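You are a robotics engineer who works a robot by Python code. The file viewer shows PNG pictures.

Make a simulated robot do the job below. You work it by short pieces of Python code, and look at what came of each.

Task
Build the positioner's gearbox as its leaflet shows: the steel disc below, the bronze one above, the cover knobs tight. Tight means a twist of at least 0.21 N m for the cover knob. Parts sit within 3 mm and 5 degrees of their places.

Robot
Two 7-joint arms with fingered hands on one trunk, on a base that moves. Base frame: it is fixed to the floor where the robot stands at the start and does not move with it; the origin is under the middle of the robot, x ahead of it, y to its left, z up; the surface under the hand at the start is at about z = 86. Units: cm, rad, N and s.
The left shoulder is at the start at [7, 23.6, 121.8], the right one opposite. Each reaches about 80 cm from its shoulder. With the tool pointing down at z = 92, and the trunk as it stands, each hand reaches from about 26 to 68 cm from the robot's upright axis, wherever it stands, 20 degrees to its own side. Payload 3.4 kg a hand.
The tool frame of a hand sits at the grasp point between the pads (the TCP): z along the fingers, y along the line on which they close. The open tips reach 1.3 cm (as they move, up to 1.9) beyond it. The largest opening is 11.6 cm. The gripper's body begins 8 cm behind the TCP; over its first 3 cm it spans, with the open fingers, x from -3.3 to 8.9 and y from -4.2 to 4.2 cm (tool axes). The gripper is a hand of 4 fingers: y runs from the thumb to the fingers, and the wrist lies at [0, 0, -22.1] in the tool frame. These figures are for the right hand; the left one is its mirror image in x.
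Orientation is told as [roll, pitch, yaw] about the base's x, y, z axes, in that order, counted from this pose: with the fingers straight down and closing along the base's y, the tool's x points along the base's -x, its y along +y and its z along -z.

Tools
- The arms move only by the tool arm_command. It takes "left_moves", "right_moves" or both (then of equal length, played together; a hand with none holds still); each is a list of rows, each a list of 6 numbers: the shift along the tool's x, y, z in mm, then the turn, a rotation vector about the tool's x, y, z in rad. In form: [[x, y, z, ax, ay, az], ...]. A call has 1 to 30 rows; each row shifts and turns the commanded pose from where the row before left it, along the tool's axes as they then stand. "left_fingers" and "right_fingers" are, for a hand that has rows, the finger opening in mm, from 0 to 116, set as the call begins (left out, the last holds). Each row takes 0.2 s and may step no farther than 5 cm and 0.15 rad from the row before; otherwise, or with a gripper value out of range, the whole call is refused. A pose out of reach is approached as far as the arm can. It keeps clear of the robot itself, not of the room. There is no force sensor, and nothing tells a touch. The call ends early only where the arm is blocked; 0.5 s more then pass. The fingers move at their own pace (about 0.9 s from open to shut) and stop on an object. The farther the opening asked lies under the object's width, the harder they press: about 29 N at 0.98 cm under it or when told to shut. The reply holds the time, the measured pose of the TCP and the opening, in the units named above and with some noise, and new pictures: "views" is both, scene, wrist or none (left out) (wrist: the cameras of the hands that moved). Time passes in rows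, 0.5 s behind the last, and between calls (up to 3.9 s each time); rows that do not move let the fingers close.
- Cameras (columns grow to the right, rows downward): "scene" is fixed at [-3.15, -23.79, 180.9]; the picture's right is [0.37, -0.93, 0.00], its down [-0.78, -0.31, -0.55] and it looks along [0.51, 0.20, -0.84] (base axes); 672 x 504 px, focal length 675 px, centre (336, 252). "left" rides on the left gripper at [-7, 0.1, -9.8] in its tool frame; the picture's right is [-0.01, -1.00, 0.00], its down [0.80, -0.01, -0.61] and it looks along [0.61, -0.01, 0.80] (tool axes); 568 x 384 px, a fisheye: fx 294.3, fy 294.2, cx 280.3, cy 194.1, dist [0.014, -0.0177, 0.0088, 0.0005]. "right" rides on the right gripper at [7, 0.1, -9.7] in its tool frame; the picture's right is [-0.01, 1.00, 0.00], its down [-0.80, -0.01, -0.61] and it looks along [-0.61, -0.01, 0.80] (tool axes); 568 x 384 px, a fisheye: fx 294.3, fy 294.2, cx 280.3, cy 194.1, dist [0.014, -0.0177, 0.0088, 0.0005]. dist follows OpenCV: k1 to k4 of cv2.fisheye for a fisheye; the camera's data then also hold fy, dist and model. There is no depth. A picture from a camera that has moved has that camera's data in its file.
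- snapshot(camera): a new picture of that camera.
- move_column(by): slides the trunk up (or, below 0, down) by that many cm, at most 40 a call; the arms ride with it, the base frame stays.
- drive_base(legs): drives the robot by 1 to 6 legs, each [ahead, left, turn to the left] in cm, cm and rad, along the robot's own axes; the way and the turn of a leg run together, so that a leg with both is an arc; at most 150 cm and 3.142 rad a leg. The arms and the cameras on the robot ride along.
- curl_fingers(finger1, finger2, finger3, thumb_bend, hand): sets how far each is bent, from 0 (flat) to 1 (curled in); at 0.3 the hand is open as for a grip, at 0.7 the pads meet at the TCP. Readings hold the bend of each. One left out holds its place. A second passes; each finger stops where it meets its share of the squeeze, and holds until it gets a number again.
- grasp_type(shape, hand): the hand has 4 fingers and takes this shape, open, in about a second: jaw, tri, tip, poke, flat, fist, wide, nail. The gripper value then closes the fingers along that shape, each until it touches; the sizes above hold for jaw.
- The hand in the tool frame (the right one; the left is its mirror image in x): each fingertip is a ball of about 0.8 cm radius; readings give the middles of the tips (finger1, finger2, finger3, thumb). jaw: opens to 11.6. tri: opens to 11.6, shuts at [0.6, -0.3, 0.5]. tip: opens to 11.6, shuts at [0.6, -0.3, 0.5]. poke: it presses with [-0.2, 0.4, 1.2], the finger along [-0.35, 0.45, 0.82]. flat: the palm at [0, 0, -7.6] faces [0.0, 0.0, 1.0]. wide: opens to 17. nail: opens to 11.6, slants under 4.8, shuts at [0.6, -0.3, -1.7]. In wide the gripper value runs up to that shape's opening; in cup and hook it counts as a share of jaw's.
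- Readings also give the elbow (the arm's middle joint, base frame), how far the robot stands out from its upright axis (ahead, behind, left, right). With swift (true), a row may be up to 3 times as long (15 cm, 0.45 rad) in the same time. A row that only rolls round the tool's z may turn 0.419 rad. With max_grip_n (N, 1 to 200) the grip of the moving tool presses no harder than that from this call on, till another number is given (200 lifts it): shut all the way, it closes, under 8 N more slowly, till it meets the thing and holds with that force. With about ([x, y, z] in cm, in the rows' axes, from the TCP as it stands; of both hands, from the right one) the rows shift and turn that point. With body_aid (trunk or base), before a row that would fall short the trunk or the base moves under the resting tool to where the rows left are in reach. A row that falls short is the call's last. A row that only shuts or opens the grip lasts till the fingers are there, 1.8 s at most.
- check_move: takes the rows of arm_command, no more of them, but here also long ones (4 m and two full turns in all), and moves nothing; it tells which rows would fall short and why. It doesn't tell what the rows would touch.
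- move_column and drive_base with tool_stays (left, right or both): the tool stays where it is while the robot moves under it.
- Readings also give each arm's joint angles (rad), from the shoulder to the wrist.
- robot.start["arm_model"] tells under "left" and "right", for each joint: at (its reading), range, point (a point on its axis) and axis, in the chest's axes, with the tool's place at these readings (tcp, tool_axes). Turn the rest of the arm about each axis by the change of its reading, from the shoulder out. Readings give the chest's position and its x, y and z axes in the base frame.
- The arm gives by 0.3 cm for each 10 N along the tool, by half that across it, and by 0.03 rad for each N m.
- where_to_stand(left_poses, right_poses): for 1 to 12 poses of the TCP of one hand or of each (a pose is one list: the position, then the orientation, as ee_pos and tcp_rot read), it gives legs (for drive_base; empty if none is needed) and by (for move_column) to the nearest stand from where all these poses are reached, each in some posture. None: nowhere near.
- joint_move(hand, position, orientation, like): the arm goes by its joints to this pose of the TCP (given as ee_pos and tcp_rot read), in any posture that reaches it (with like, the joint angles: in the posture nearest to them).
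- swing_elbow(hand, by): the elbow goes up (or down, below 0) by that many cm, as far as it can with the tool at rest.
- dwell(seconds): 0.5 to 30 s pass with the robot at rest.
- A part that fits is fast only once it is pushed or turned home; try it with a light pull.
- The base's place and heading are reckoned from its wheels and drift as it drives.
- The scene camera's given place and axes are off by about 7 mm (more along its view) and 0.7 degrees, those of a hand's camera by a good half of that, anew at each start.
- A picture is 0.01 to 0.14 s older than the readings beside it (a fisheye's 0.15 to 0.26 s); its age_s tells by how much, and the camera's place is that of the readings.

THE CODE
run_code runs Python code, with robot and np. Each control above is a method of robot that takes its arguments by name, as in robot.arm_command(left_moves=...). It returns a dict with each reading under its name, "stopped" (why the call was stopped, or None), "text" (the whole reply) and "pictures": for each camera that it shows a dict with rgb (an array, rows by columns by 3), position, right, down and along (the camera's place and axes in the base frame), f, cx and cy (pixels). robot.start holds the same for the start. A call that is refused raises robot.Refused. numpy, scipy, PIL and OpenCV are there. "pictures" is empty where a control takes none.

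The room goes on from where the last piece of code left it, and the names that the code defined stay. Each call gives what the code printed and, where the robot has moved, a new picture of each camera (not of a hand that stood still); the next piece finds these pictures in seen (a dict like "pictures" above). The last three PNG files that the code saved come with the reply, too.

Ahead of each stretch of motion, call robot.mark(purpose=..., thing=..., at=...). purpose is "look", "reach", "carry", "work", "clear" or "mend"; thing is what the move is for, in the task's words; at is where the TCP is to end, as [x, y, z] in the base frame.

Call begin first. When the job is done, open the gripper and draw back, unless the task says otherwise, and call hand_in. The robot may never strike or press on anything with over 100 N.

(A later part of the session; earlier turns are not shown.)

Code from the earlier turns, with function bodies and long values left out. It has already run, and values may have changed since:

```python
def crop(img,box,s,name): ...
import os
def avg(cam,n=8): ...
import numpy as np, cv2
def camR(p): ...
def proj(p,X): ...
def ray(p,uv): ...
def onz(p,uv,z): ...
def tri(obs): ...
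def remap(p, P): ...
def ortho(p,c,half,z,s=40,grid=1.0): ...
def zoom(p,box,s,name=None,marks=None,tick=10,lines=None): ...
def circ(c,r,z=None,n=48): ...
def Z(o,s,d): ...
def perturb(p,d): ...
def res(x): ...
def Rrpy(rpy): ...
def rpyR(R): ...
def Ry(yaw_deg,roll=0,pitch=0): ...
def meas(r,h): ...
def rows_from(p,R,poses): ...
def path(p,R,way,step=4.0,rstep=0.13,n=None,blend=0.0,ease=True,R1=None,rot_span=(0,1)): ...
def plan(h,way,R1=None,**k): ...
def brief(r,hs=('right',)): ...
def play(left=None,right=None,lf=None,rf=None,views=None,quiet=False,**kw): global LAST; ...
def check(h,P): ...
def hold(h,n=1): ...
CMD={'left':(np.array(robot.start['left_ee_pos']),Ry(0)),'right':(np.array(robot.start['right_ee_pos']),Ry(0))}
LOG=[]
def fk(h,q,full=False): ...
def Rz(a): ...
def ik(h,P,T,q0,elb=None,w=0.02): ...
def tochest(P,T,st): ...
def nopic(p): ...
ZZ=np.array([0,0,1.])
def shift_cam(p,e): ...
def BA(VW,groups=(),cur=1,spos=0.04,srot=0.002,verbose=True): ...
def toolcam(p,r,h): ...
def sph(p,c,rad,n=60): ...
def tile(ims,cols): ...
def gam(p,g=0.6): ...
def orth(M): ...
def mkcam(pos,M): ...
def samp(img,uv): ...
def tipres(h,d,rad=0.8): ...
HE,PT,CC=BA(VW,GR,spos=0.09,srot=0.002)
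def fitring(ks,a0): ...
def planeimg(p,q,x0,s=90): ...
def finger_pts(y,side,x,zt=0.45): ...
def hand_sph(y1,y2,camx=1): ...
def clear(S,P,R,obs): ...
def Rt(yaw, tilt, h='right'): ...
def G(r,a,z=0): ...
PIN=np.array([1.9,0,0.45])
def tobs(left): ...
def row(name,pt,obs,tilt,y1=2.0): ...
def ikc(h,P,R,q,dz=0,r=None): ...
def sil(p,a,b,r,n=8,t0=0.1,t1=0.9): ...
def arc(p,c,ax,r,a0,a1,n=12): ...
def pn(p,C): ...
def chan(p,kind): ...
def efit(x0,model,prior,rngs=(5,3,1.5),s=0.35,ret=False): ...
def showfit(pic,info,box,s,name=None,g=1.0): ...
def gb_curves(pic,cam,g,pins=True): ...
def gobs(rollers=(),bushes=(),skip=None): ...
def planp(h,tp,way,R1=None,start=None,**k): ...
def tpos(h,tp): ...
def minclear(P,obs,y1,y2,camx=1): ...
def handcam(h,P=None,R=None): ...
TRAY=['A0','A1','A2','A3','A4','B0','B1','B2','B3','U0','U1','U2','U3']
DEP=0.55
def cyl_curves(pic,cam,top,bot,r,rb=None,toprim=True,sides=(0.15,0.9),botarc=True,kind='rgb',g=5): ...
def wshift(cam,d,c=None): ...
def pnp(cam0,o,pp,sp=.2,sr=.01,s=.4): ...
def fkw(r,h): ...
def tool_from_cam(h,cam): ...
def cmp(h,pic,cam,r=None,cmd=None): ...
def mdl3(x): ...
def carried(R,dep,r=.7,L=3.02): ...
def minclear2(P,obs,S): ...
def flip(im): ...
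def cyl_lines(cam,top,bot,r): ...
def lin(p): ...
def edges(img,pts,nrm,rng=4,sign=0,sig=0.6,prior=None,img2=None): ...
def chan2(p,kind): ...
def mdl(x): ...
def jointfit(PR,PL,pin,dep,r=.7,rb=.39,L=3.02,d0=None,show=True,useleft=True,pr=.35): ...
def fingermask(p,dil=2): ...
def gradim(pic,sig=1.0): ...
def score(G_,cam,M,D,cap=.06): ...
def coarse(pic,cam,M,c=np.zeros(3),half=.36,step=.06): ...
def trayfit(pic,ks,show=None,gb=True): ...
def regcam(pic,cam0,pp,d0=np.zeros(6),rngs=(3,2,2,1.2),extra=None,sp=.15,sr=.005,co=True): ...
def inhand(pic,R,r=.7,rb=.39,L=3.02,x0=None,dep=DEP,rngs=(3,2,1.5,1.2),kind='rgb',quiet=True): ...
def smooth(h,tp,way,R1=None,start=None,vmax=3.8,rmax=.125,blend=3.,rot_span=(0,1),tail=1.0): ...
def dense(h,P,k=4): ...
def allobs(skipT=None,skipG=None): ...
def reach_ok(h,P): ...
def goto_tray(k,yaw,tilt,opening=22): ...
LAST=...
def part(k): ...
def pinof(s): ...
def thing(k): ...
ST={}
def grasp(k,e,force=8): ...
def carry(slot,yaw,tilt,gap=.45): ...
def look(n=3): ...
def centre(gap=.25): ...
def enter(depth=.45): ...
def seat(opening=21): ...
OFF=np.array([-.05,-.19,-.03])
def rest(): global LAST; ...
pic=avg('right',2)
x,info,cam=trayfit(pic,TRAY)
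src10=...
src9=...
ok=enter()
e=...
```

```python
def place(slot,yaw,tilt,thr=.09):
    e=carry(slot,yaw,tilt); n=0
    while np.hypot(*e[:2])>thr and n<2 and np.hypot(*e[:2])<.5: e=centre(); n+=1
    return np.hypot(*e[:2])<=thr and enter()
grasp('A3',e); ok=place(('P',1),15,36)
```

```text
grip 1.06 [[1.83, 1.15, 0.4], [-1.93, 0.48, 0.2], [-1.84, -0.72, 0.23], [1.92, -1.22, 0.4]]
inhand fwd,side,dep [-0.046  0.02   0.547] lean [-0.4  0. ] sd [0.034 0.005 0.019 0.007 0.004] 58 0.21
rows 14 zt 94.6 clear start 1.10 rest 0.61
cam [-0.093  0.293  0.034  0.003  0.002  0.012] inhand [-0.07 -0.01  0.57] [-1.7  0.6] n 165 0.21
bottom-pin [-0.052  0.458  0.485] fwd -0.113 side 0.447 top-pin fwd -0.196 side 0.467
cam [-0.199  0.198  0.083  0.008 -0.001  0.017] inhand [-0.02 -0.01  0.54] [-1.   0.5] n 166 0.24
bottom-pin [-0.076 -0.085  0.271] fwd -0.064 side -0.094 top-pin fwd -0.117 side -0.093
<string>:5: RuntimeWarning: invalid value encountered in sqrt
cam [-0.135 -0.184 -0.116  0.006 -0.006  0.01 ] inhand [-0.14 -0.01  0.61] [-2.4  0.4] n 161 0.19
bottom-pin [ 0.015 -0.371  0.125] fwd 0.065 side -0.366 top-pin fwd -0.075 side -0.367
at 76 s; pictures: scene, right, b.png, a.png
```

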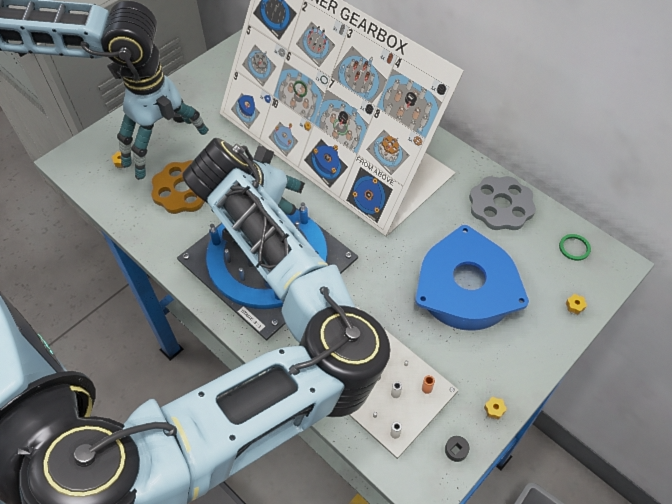

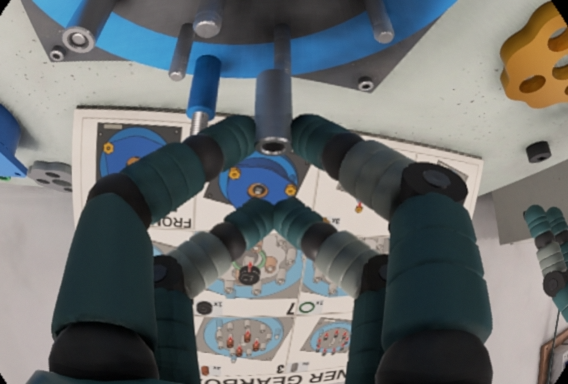

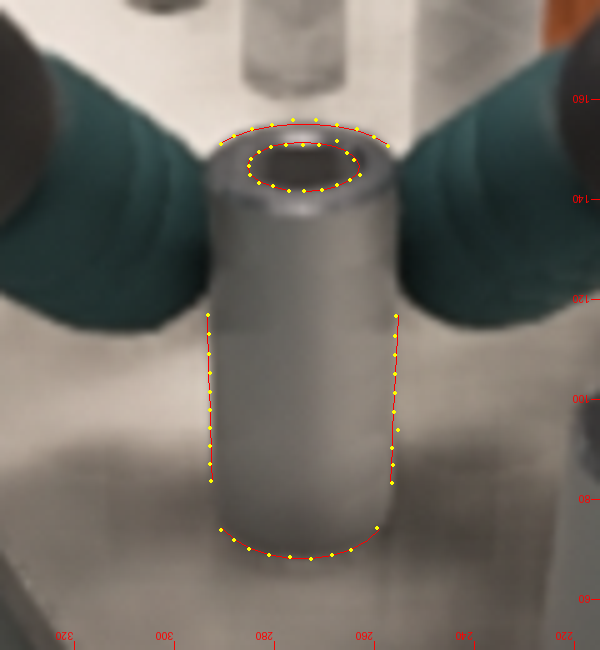

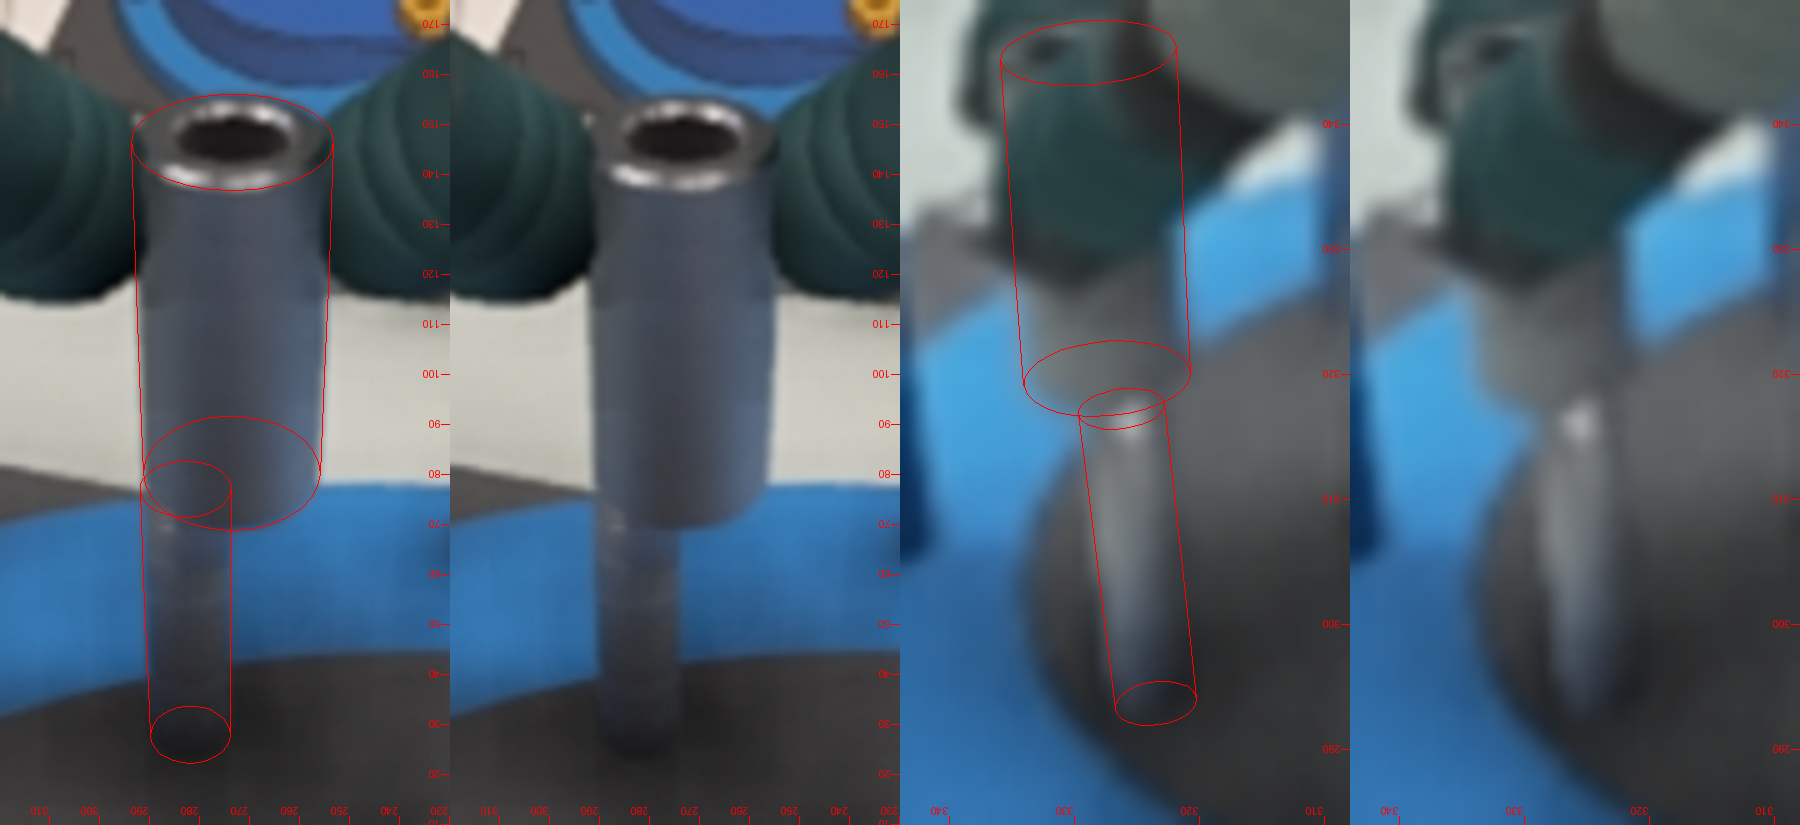

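```python
for r in LOG[-14:]+[LAST]:
    P,T=fkw(r,'right'); A=np.array(r['chest axes'])
    print(r['clock'],r['right_ee_pos'],r['right_tcp_rot'],'base',r['robot x, y, heading'],'chest',r['chest position'],round(np.arctan2(A[0,1],A[0,0]),4),A[2,:2],'L',r['left_ee_pos'],'q',r['right_joint angles'],'fk-m',(P-r['right_ee_pos']).round(2))
print(CMD['right'][0],rpyR(CMD['right'][1]))
flip(zoom(ST['PR'],(170,90,400,384),4)).save('c.png')
```

```text
52.3 [32.62, -11.11, 90.85] [-0.002, -0.636, 0.654] base [7.52, 27.29, -0.386] chest [5.21, 26.2, 121.84] -0.3875 [-0.018 -0.007] L [58.53, 31.16, 96.21] q [1.084, 1.587, -1.559, 2.206, 1.641, -0.637, -2.164] fk-m [-0.23  0.1   0.11]
56.0 [45.11, 7.73, 95.39] [0.001, -0.629, 0.654] base [7.53, 27.3, -0.385] chest [5.38, 26.26, 122.19] -0.3857 [-0.017  -0.0064] L [58.52, 31.33, 96.22] q [1.218, 0.838, -1.513, 2.135, 1.086, -0.934, -1.25] fk-m [-0.29  0.15  0.15]
58.1 [45.04, 7.79, 95.31] [0.001, -0.629, 0.654] base [7.53, 27.3, -0.385] chest [5.36, 26.25, 122.19] -0.3857 [-0.0171 -0.0065] L [58.5, 31.32, 96.23] q [1.213, 0.836, -1.515, 2.135, 1.077, -0.932, -1.248] fk-m [-0.28  0.17  0.04]
60.3 [45.0, 7.77, 94.61] [0.001, -0.629, 0.654] base [7.53, 27.3, -0.385] chest [5.36, 26.26, 122.19] -0.3857 [-0.0171 -0.0064] L [58.5, 31.33, 96.23] q [1.201, 0.834, -1.522, 2.122, 1.065, -0.92, -1.253] fk-m [-0.11  0.05  0.06]
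61.4 [45.23, 7.64, 92.32] [0.003, -0.629, 0.654] base [7.52, 27.3, -0.385] chest [5.3, 26.36, 122.3] -0.3858 [-0.0174 -0.0065] L [58.48, 31.32, 96.24] q [1.157, 0.822, -1.546, 2.087, 1.016, -0.878, -1.26] fk-m [-0.33  0.31  0.15]
62.4 [45.28, 7.66, 92.32] [0.001, -0.629, 0.654] base [7.53, 27.3, -0.385] chest [5.35, 26.39, 122.3] -0.3855 [-0.0171 -0.0064] L [58.51, 31.34, 96.23] q [1.157, 0.822, -1.546, 2.087, 1.014, -0.88, -1.258] fk-m [-0.32  0.28  0.12]
65.9 [31.24, -14.73, 92.13] [-0.004, -0.629, 0.655] base [7.52, 27.29, -0.386] chest [5.18, 26.24, 121.82] -0.3876 [-0.0183 -0.0069] L [58.46, 31.18, 96.13] q [1.08, 1.67, -1.511, 2.157, 1.822, -0.695, -2.361] fk-m [-0.23  0.2   0.14]
66.8 [31.11, -14.85, 90.82] [-0.001, -0.63, 0.653] base [7.51, 27.29, -0.386] chest [5.18, 26.23, 121.82] -0.3877 [-0.0182 -0.007 ] L [58.46, 31.17, 96.12] q [1.061, 1.653, -1.534, 2.135, 1.819, -0.661, -2.384] fk-m [-0.18  0.24  0.11]
67.7 [31.33, -14.78, 90.8] [-0.002, -0.63, 0.653] base [7.52, 27.29, -0.386] chest [5.2, 26.24, 121.82] -0.3876 [-0.0181 -0.0069] L [58.47, 31.18, 96.12] q [1.061, 1.649, -1.532, 2.135, 1.813, -0.663, -2.377] fk-m [-0.29  0.24  0.14]
68.6 [31.33, -14.78, 90.8] [-0.002, -0.63, 0.653] base [7.52, 27.29, -0.386] chest [5.19, 26.24, 121.82] -0.3877 [-0.0181 -0.0069] L [58.47, 31.17, 96.12] q [1.061, 1.649, -1.532, 2.135, 1.813, -0.663, -2.377] fk-m [-0.3   0.24  0.14]
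72.0 [56.92, 10.74, 96.2] [0.002, -0.628, -0.131] base [7.75, 26.69, -0.387] chest [5.53, 26.46, 122.08] -0.3845 [-0.0159 -0.0056] L [58.51, 31.46, 96.27] q [1.239, 0.264, -1.482, 1.674, 0.688, -1.358, -0.384] fk-m [-0.19  0.23  0.1 ]
72.8 [57.01, 10.82, 95.48] [0.002, -0.628, -0.13] base [7.77, 26.69, -0.387] chest [5.55, 26.46, 122.08] -0.3843 [-0.0159 -0.0056] L [58.55, 31.49, 96.24] q [1.229, 0.262, -1.491, 1.665, 0.675, -1.346, -0.38] fk-m [-0.2   0.15  0.14]
73.9 [56.95, 10.22, 95.23] [0.002, -0.628, -0.13] base [7.75, 26.68, -0.387] chest [5.52, 26.44, 122.08] -0.3846 [-0.0161 -0.0057] L [58.52, 31.46, 96.26] q [1.225, 0.276, -1.491, 1.67, 0.675, -1.337, -0.387] fk-m [-0.21  0.28  0.17]
75.9 [57.02, 10.1, 95.18] [0.002, -0.628, -0.131] base [7.76, 26.69, -0.387] chest [5.55, 26.44, 122.08] -0.3844 [-0.0159 -0.0057] L [58.54, 31.47, 96.25] q [1.223, 0.283, -1.491, 1.667, 0.674, -1.33, -0.393] fk-m [-0.14  0.04  0.07]
76.4 [57.01, 10.11, 95.18] [0.002, -0.628, -0.13] base [7.76, 26.68, -0.387] chest [5.54, 26.44, 122.08] -0.3844 [-0.016  -0.0057] L [58.54, 31.48, 96.25] q [1.223, 0.281, -1.491, 1.667, 0.675, -1.33, -0.393] fk-m [-0.16  0.16  0.08]
[57.04421099 10.04605547 95.22775197] [-0.         -0.62831853 -0.13535612]
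at 76 s; pictures: c.png
```

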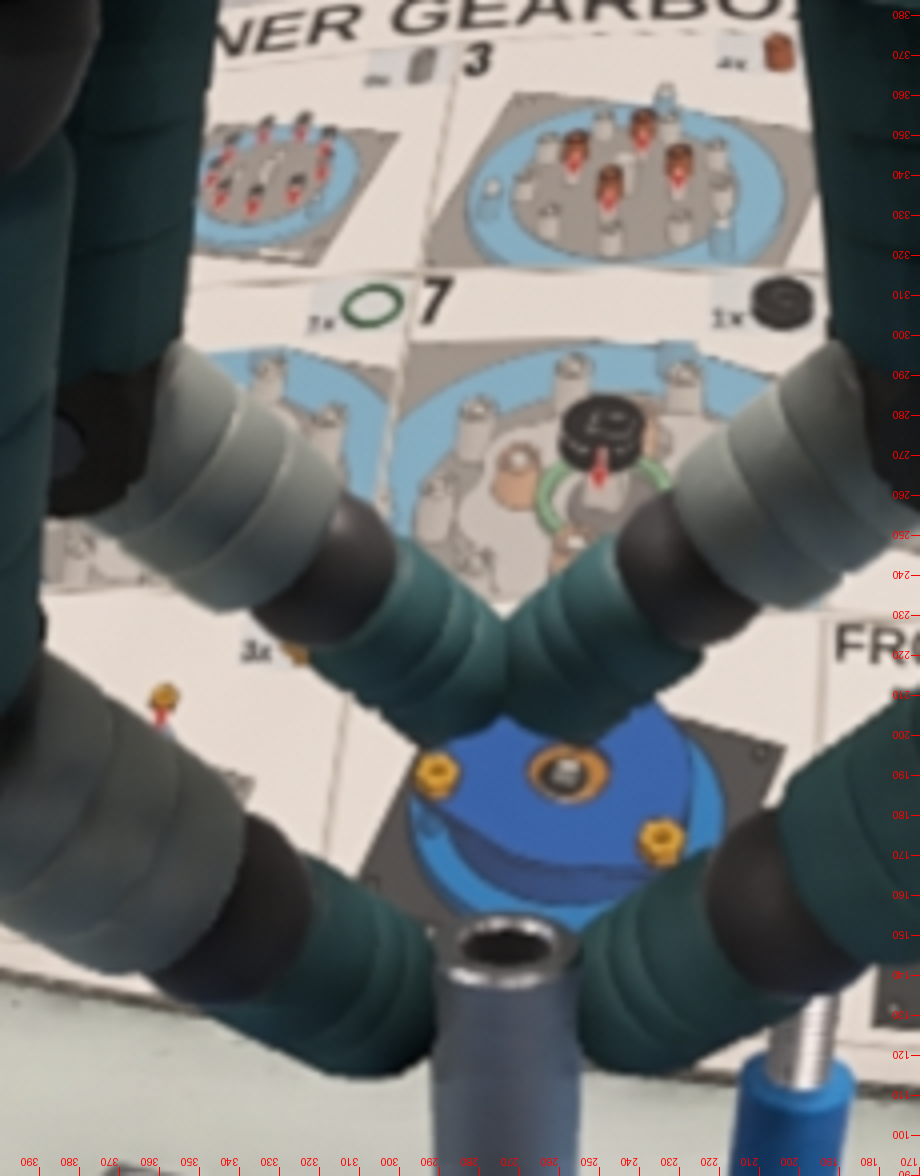

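```python
src11=r'''
def rerr(h='right'): return np.array(LAST[h+'_ee_pos'])-CMD[h][0]
def settle(h='right',lim=.24):
    rest()
    if np.linalg.norm(rerr(h)[:2])>lim:
        print('residual',rerr(h).round(2)); play(**{h:hold(h,1)},quiet=True); rest()
def goto_tray(k,yaw,tilt,opening=22):
    a=PT[k]; R=Rt(yaw,tilt); p0=tpos('right',PIN); g=a-DEP*ZZ-OFF; zt=max(94.3,p0[2]+1)
    P=smooth('right',PIN,[[*p0[:2],zt],[*g[:2],93.3],g+1.5*ZZ],R,blend=1.8,rot_span=(.1,.88))
    P2=planp('right',PIN,[g],n=3,start=P[-1]); D=[(q+OFF,Q) for q,Q in dense('right',P+P2)]; y=.8+opening/20
    c=[clear(hand_sph(y,y),q,Q,allobs()) for q,Q in D]; print('rows',len(P),'clear start %.2f mid %.2f end %.2f'%(c[0],min(c[8:-12]),min(c[-12:])))
    assert min(c[8:])>0.1 and reach_ok('right',P+P2)
    robot.mark(purpose='reach',thing=thing(k),at=list(P2[-1][0]))
    play(right=P+[P[-1]]*2,rf=opening,quiet=True); print('err',rerr().round(2))
    if np.linalg.norm(rerr()[:2])>.26: play(right=hold('right',1),quiet=True); print('err',rerr().round(2))
    play(right=P2+[P2[-1]],quiet=True); rest()
    pic=avg('right',2); x,info,cam=trayfit(pic,TRAY,'a.png'); e=tpos('right',PIN)+x[:3]-(a-DEP*ZZ); print('pinch error',e.round(2),'reading err',rerr().round(2))
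    return e
def carry(slot,yaw,tilt,gap=.4):
    k=ST['k']; dep=ST['dep']; pin=pinof(slot); p0=tpos('right',PIN); hov=pin+(gap+3.02-dep)*ZZ-OFF
    S=np.r_[hand_sph(1.4,1.0),carried(CMD['right'][1],dep,part(k)['r'])]
    for zt in(94.9,95.5,96.1,96.7):
        P=planp('right',PIN,[p0+.5*ZZ],n=1)
        P+=smooth('right',PIN,[[*p0[:2],zt],[*hov[:2],zt],hov],Rt(yaw,tilt),start=P[-1],blend=2.5,rot_span=(.1,.9),tail=1.2)
        D=[(q+OFF,Q) for q,Q in dense('right',P)]; c=[clear(S,q,Q,allobs(skipG=slot)) for q,Q in D]
        if min(c[12:])>.7: break
    print('rows',len(P),'zt',zt,'clear start %.2f rest %.2f'%(min(c[:12]),min(c[12:]))); assert min(c[12:])>.3 and reach_ok('right',P)
    robot.mark(purpose='carry',thing=thing(k),at=list(P[-1][0]-3*ZZ))
    play(right=P+[P[-1]]*3,quiet=True); settle(); print('reading err',rerr().round(2)); ST.update(slot=slot,pin=pin,x=np.r_[OFF,0,0,0])
    return look()
def centre(gap=.25):
    e=ST['bot']-ST['pin']; p0=tpos('right',PIN)
    P=planp('right',PIN,[p0-[e[0],e[1],e[2]-gap]],n=1); play(right=P+[P[-1]],quiet=True); rest(); print('reading err',rerr().round(2)); return look()
'''
exec(src11)
e=centre(.22)
ok=np.hypot(*e[:2])<.09 and enter()
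```

```text
reading err [-0.01 -0.11 -0.1 ]
cam [-0.092 -0.168 -0.099  0.002  0.002  0.011] inhand [-0.13 -0.01  0.59] [-2.2  0.5] n 168 0.19
bottom-pin [ 0.029 -0.001  0.216] fwd 0.029 side 0.003 top-pin fwd -0.084 side 0.025
cam [-0.028 -0.112 -0.05  -0.003  0.002  0.007] inhand [-0.12 -0.01  0.59] [-1.3  0.6] n 161 0.17
bottom-pin [ 0.033  0.043 -0.408] fwd 0.027 side 0.047 top-pin fwd -0.037 side 0.089
entered True
at 79 s; pictures: scene, right, a.png
```

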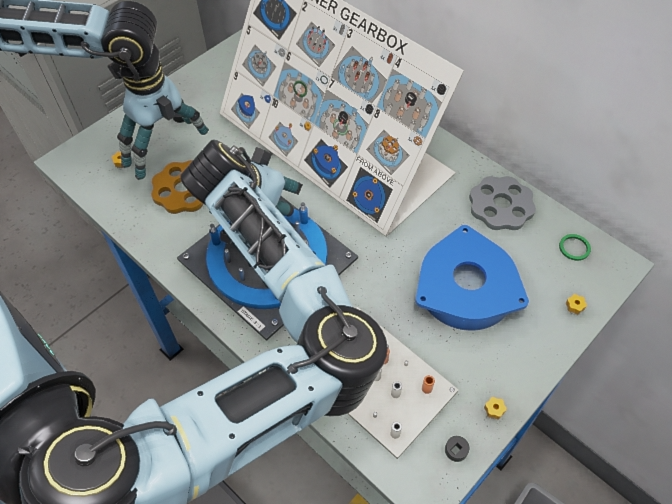

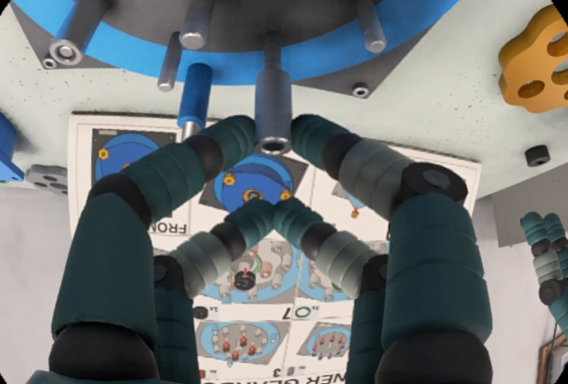

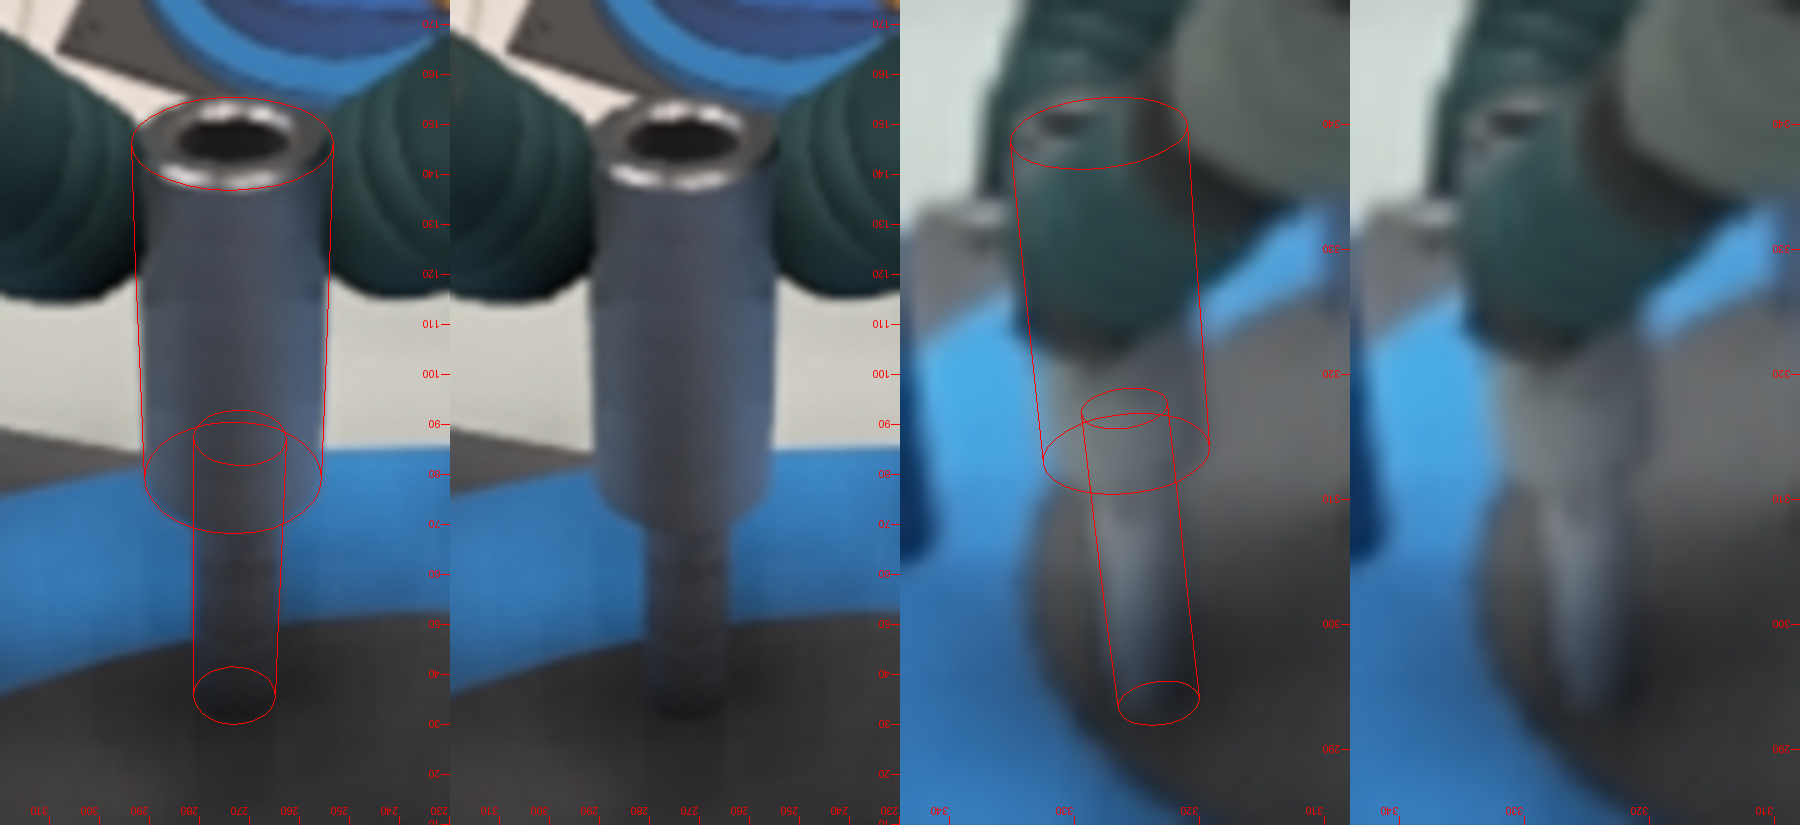

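```python
seat(); LF1=avg('right',8); LF1c=handcam('right')
flip(zoom(LF1,(170,150,400,384),5)).save('b.png')
e=goto_tray('A4',20,36)
```

```text
release 0.25 above the seat, clear 0.35
rows 15 clear start 0.36 mid 0.71 end 0.40
err [ 0.17 -0.21 -0.09]
err [ 0.15 -0.23 -0.1 ]
trayfit [-0.17 -0.19  0.09] [-0.003 -0.182 -0.023 -0.007 -0.009  0.003] 211 0.21
pinch error [0.05 0.01 0.01] reading err [0.14 0.1  0.01]
at 88 s; pictures: scene, right, c.png, b.png, a.png
```

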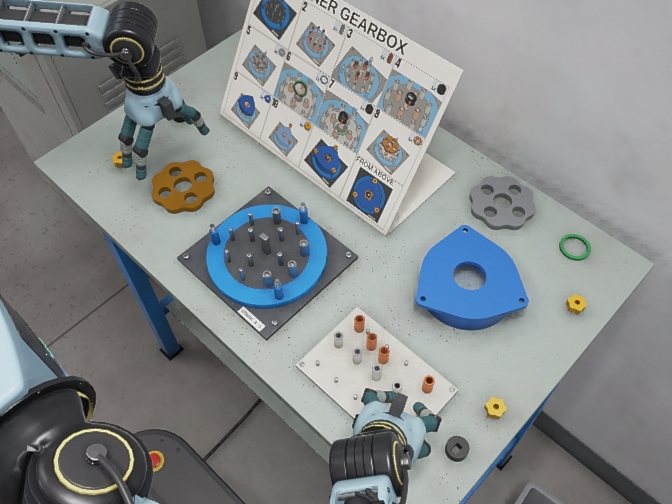

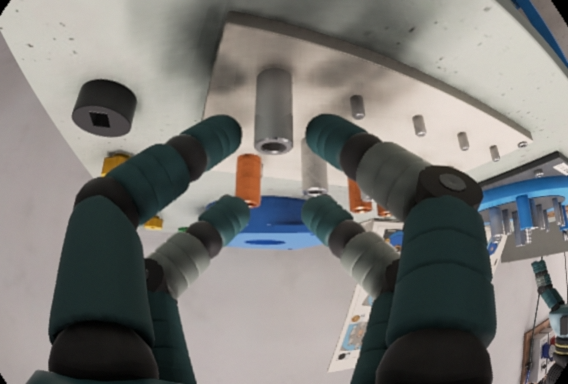

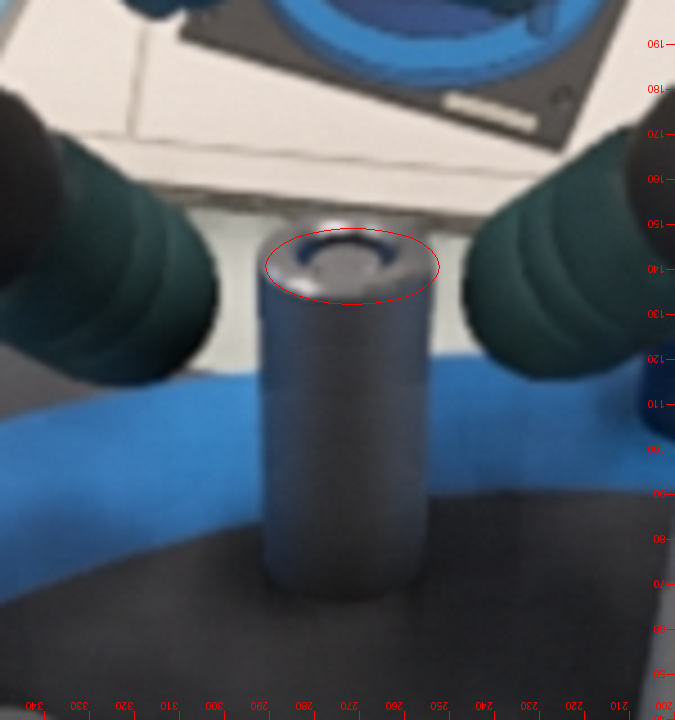

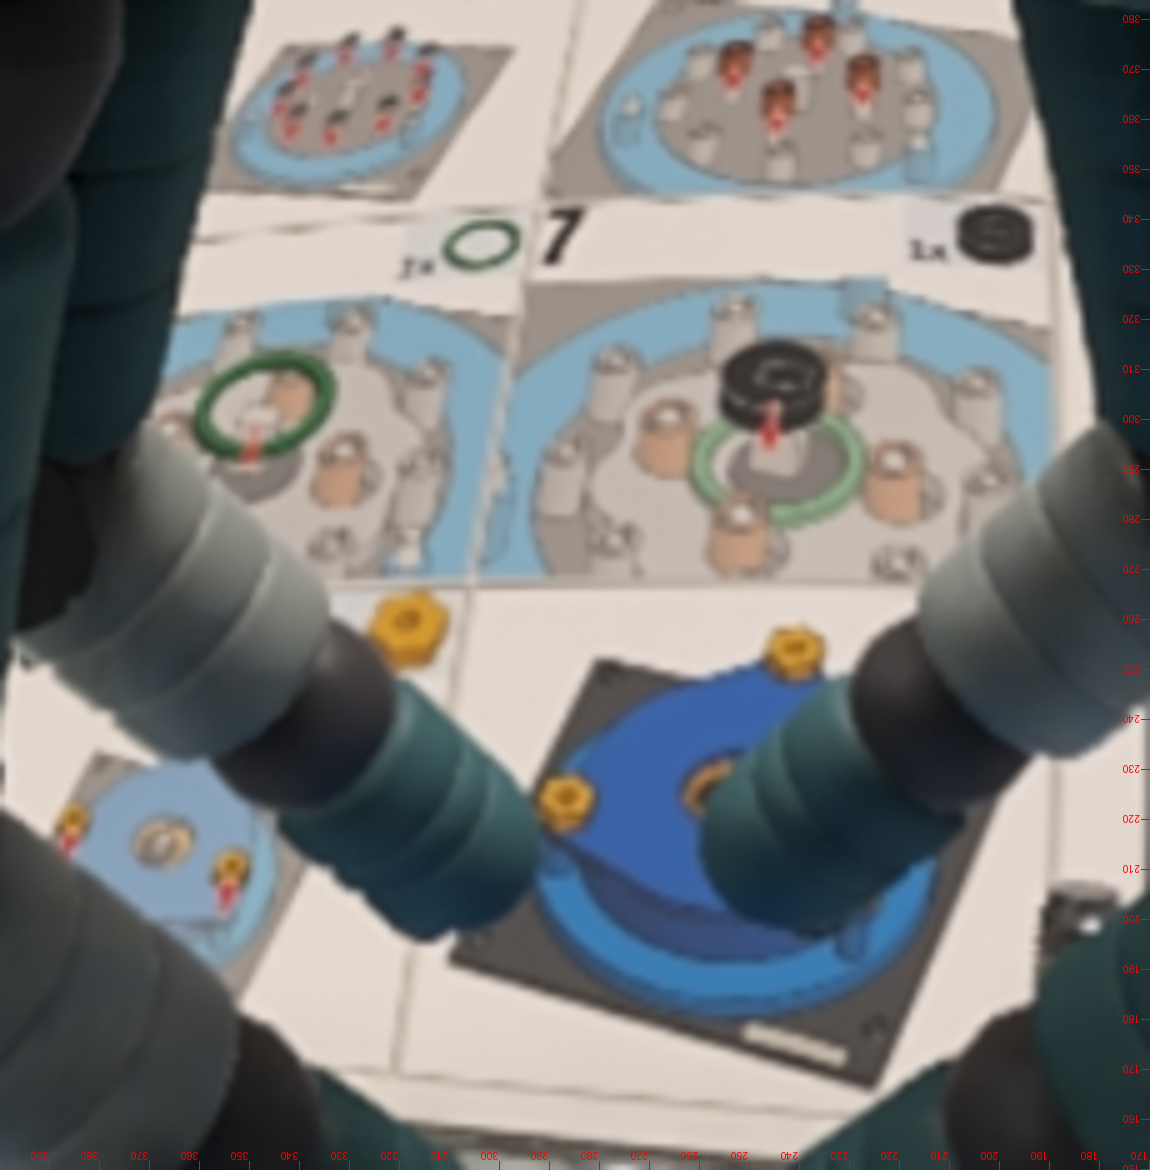

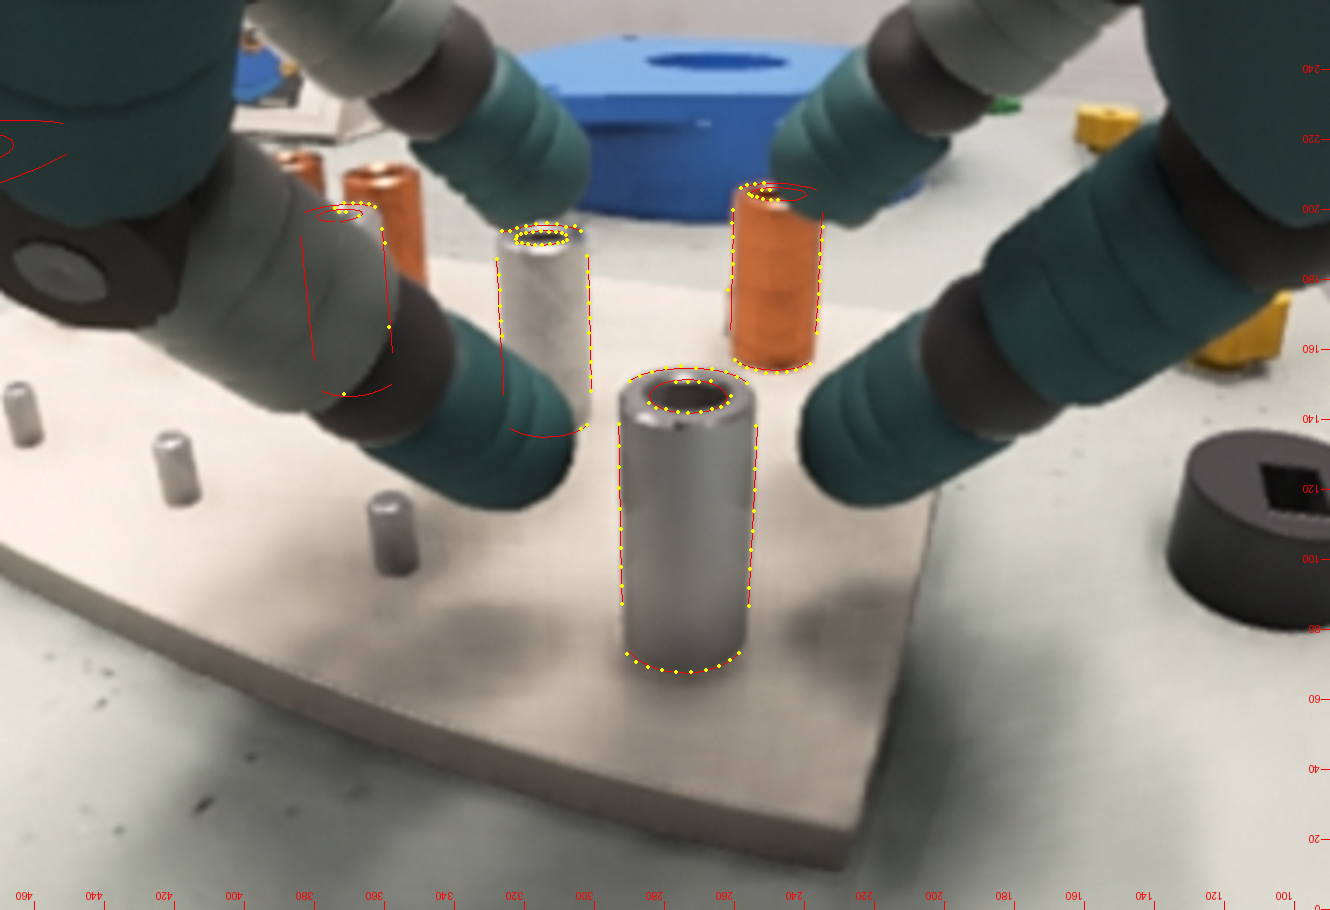

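```python
CAMV=avg('right',4); _,_,CAMVc=trayfit(CAMV,TRAY)
grasp('A4',e); ok=place(('P',4),15,36)
```

```text
trayfit [-0.17 -0.19  0.09] [ 0.    -0.183 -0.024 -0.007 -0.009  0.003] 210 0.2
grip 0.94 [[1.98, 1.37, 0.43], [-1.88, 0.54, 0.2], [-1.87, -0.75, 0.17], [1.88, -1.05, 0.37]]
inhand fwd,side,dep [-0.189  0.113  0.64 ] lean [-4.   0.5] sd [0.038 0.006 0.019 0.008 0.004] 50 0.14
rows 16 zt 94.9 clear start 1.85 rest 0.77
right hand would fall short: row 5, 6, 7, 8, 9, 10, 11, 12, 13, 14 (row 5: joint 4 at its end (1 is at the shoulder); short by 3.0 cm and 0.017 rad; another posture of the arm reaches the last pose; with body_aid the robot looks for a place from which the rows are in reach)
right fingertips at the last pose, as now bent (base frame): [[45.9, 16.1, 93.9], [48.7, 14.9, 96.3], [48.6, 13.7, 96.3], [45.6, 13.7, 93.9]]
Traceback (most recent call last):
  File "code56", line 3, in <module>
    grasp('A4',e); ok=place(('P',4),15,36)
                      ~~~~~^^^^^^^^^^^^^^^
  File "code52", line 3, in place
    e=carry(slot,yaw,tilt); n=0
AssertionError
at 89 s; pictures: scene, right, b.png
```

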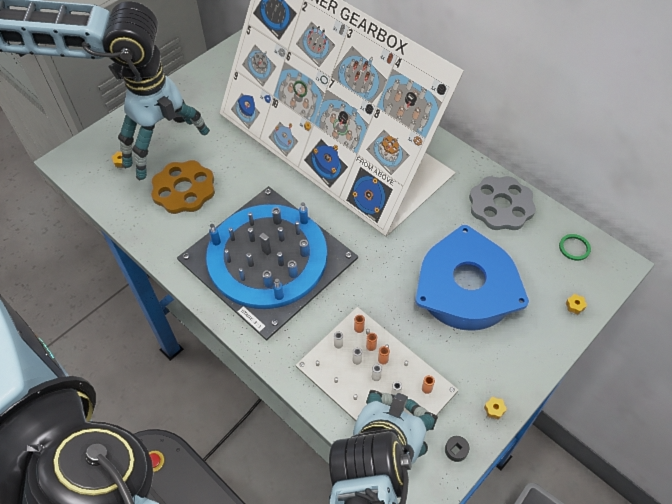

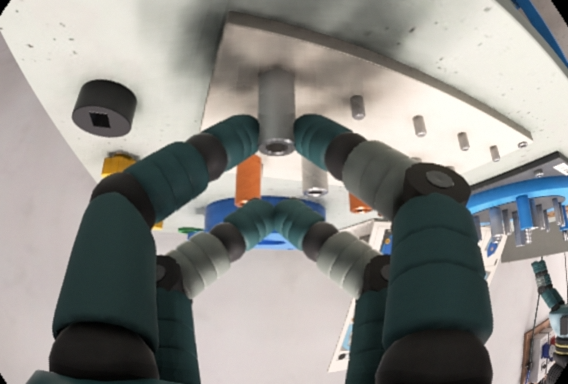

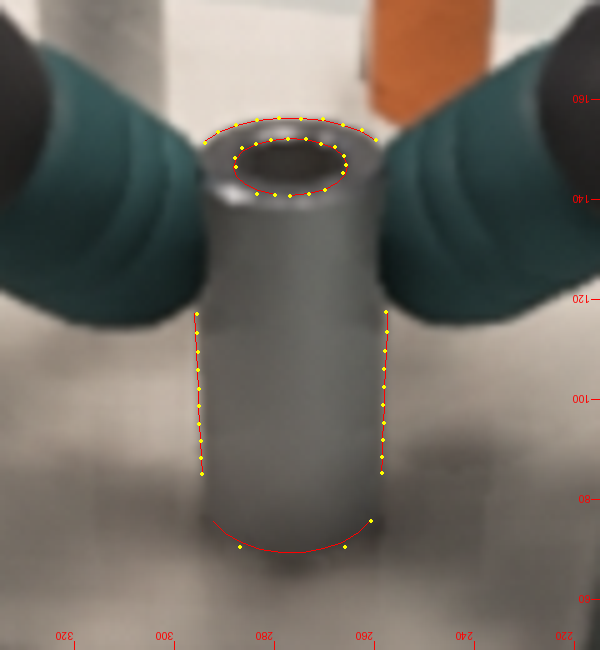

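```python
src11=src11.replace("def carry(slot,yaw,tilt,gap=.4):","def carry(slot,yaw,tilt,gap=.4,via=()):").replace("[[*p0[:2],zt],[*hov[:2],zt],hov]","[[*p0[:2],zt]]+[[*w,zt] for w in via]+[[*hov[:2],zt],hov]").replace("for zt in(94.9,95.5,96.1,96.7):","for zt in(94.9,95.5,96.1,96.7):")
src11=src11.replace("def goto_tray(k,yaw,tilt,opening=22):","def goto_tray(k,yaw,tilt,opening=22,via=()):").replace("[[*p0[:2],zt],[*g[:2],93.3],g+1.5*ZZ]","[[*p0[:2],zt]]+[[*w,zt] for w in via]+[[*g[:2],93.3],g+1.5*ZZ]")
src11=src11.replace("if np.linalg.norm(rerr()[:2])>.26:","if np.linalg.norm(rerr()[:2])>.33:")
exec(src11)
def place(slot,yaw,tilt,thr=.09,via=()):
    e=carry(slot,yaw,tilt,via=via); n=0
    while np.hypot(*e[:2])>thr and n<2 and np.hypot(*e[:2])<.5: e=centre(); n+=1
    return np.hypot(*e[:2])<=thr and enter()
ok=place(('P',4),15,36,via=[(39.5,-11)])
```

```text
rows 17 zt 96.7 clear start 1.85 rest 1.09
residual [ 0.1   0.4  -0.11]
reading err [0.09 0.04 0.05]
cam [ 0.025 -0.119 -0.071 -0.003  0.004  0.006] inhand [-0.17  0.11  0.61] [-3.8 -0. ] n 210 0.19
bottom-pin [0.062 0.174 0.334] fwd 0.038 side 0.181 top-pin fwd -0.148 side 0.186
reading err [-0.02 -0.   -0.04]
cam [-0.009 -0.097 -0.112 -0.002  0.003  0.006] inhand [-0.13  0.11  0.6 ] [-2.9  0. ] n 210 0.19
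bottom-pin [-0.027  0.023  0.194] fwd -0.030 side 0.019 top-pin fwd -0.173 side 0.026
cam [ 0.015 -0.126 -0.09  -0.003 -0.001  0.007] inhand [-0.13  0.1   0.59] [-2.6 -0.1] n 208 0.19
bottom-pin [ 0.026 -0.033 -0.434] fwd 0.030 side -0.029 top-pin fwd -0.109 side -0.027
entered True
at 98 s; pictures: scene, right, a.png
```

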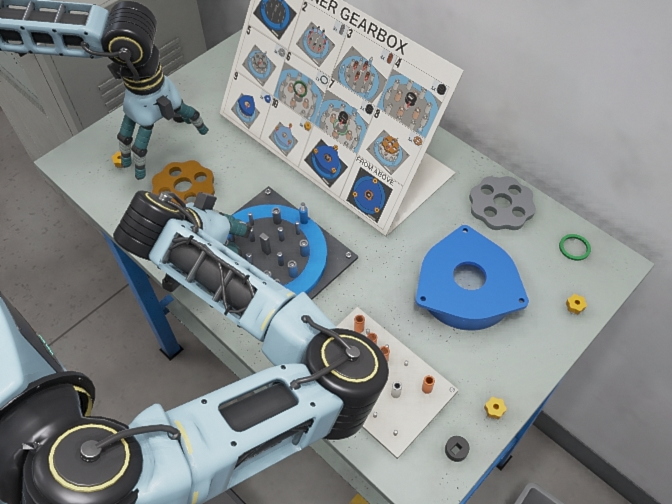

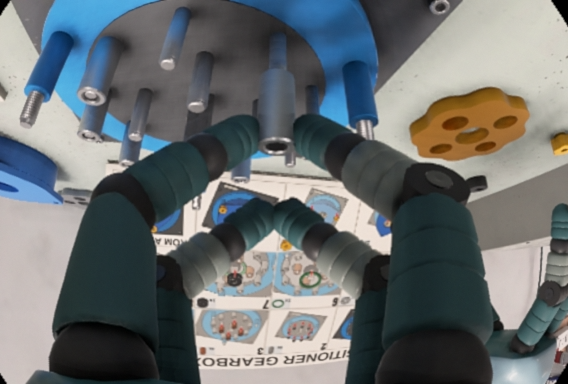

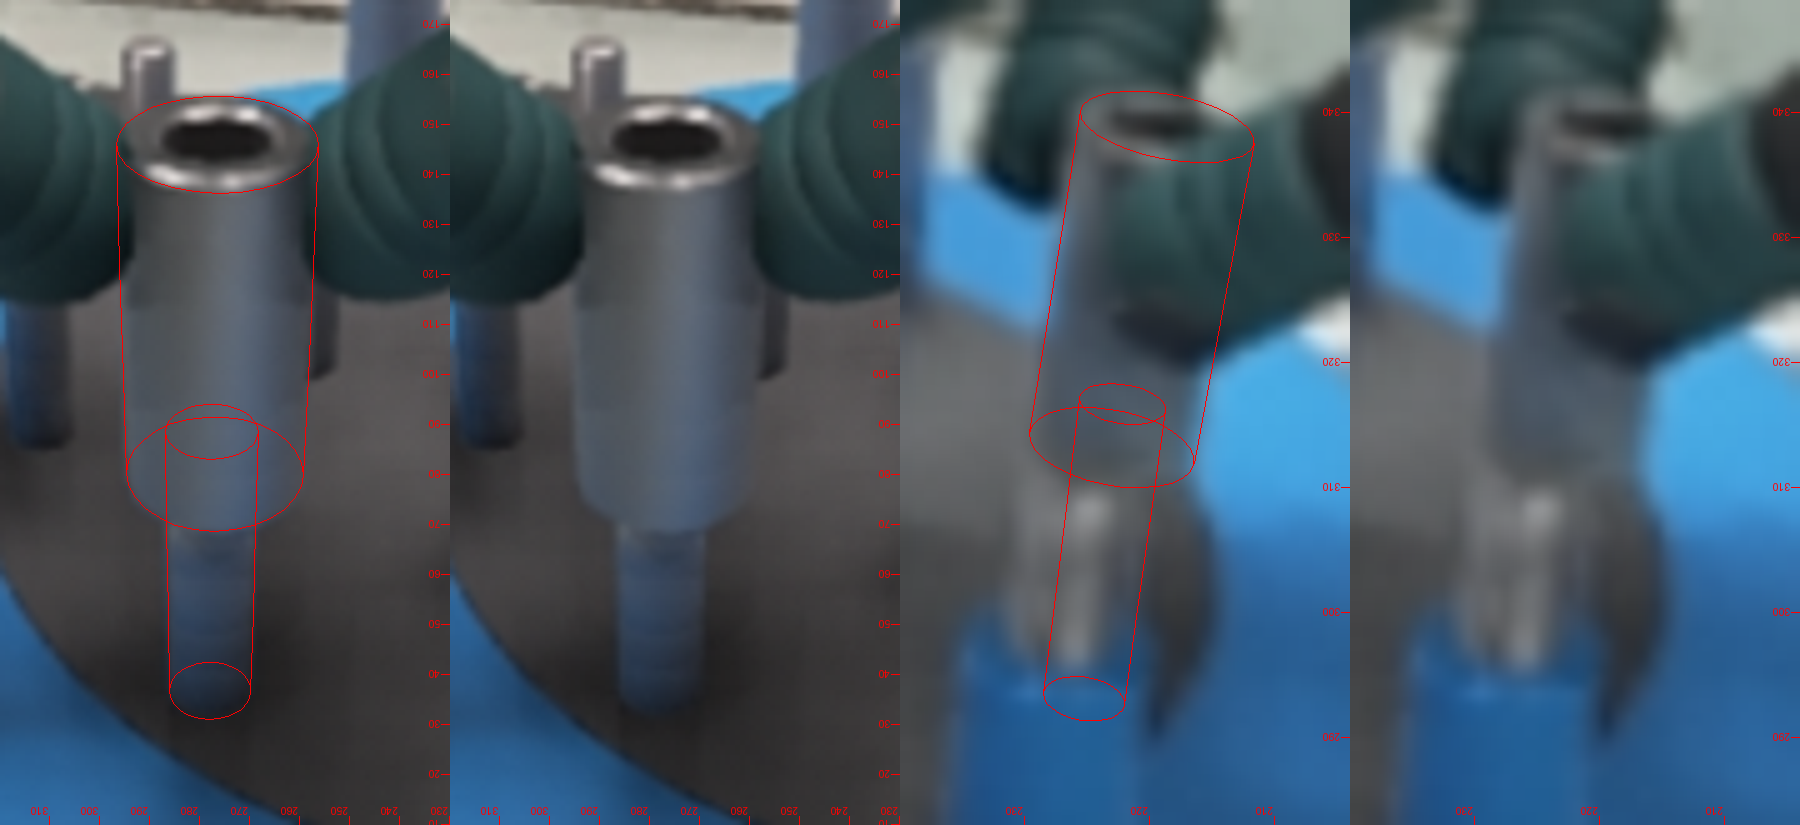

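```python
src10=src10.replace("ST.update(k=k,dep=xi[2])","ST.update(k=k,dep=xi[2],side=xi[1]-(3.02-xi[2])*xi[4]*.7)"); exec(src10)
src11=src11.replace("hov=pin+(gap+3.02-dep)*ZZ-OFF","hov=pin+(gap+3.02-dep)*ZZ-OFFG-ST['side']*Rt(yaw,tilt)[:,1]"); exec(src11)
OFFG=np.array([-.02,-.14,-.07])
seat(); e=goto_tray('B0',-35,36)
```

```text
release 0.25 above the seat, clear 0.27
rows 12 clear start 0.23 mid 0.15 end 0.40
err [ 0.1  -0.08 -0.08]
trayfit [-0.17 -0.07 -0.03] [-0.094 -0.189 -0.09  -0.001 -0.006  0.004] 225 0.22
pinch error [-0.04  0.   -0.06] reading err [ 0.05 -0.    0.  ]
at 105 s; pictures: scene, right, c.png, a.png
```

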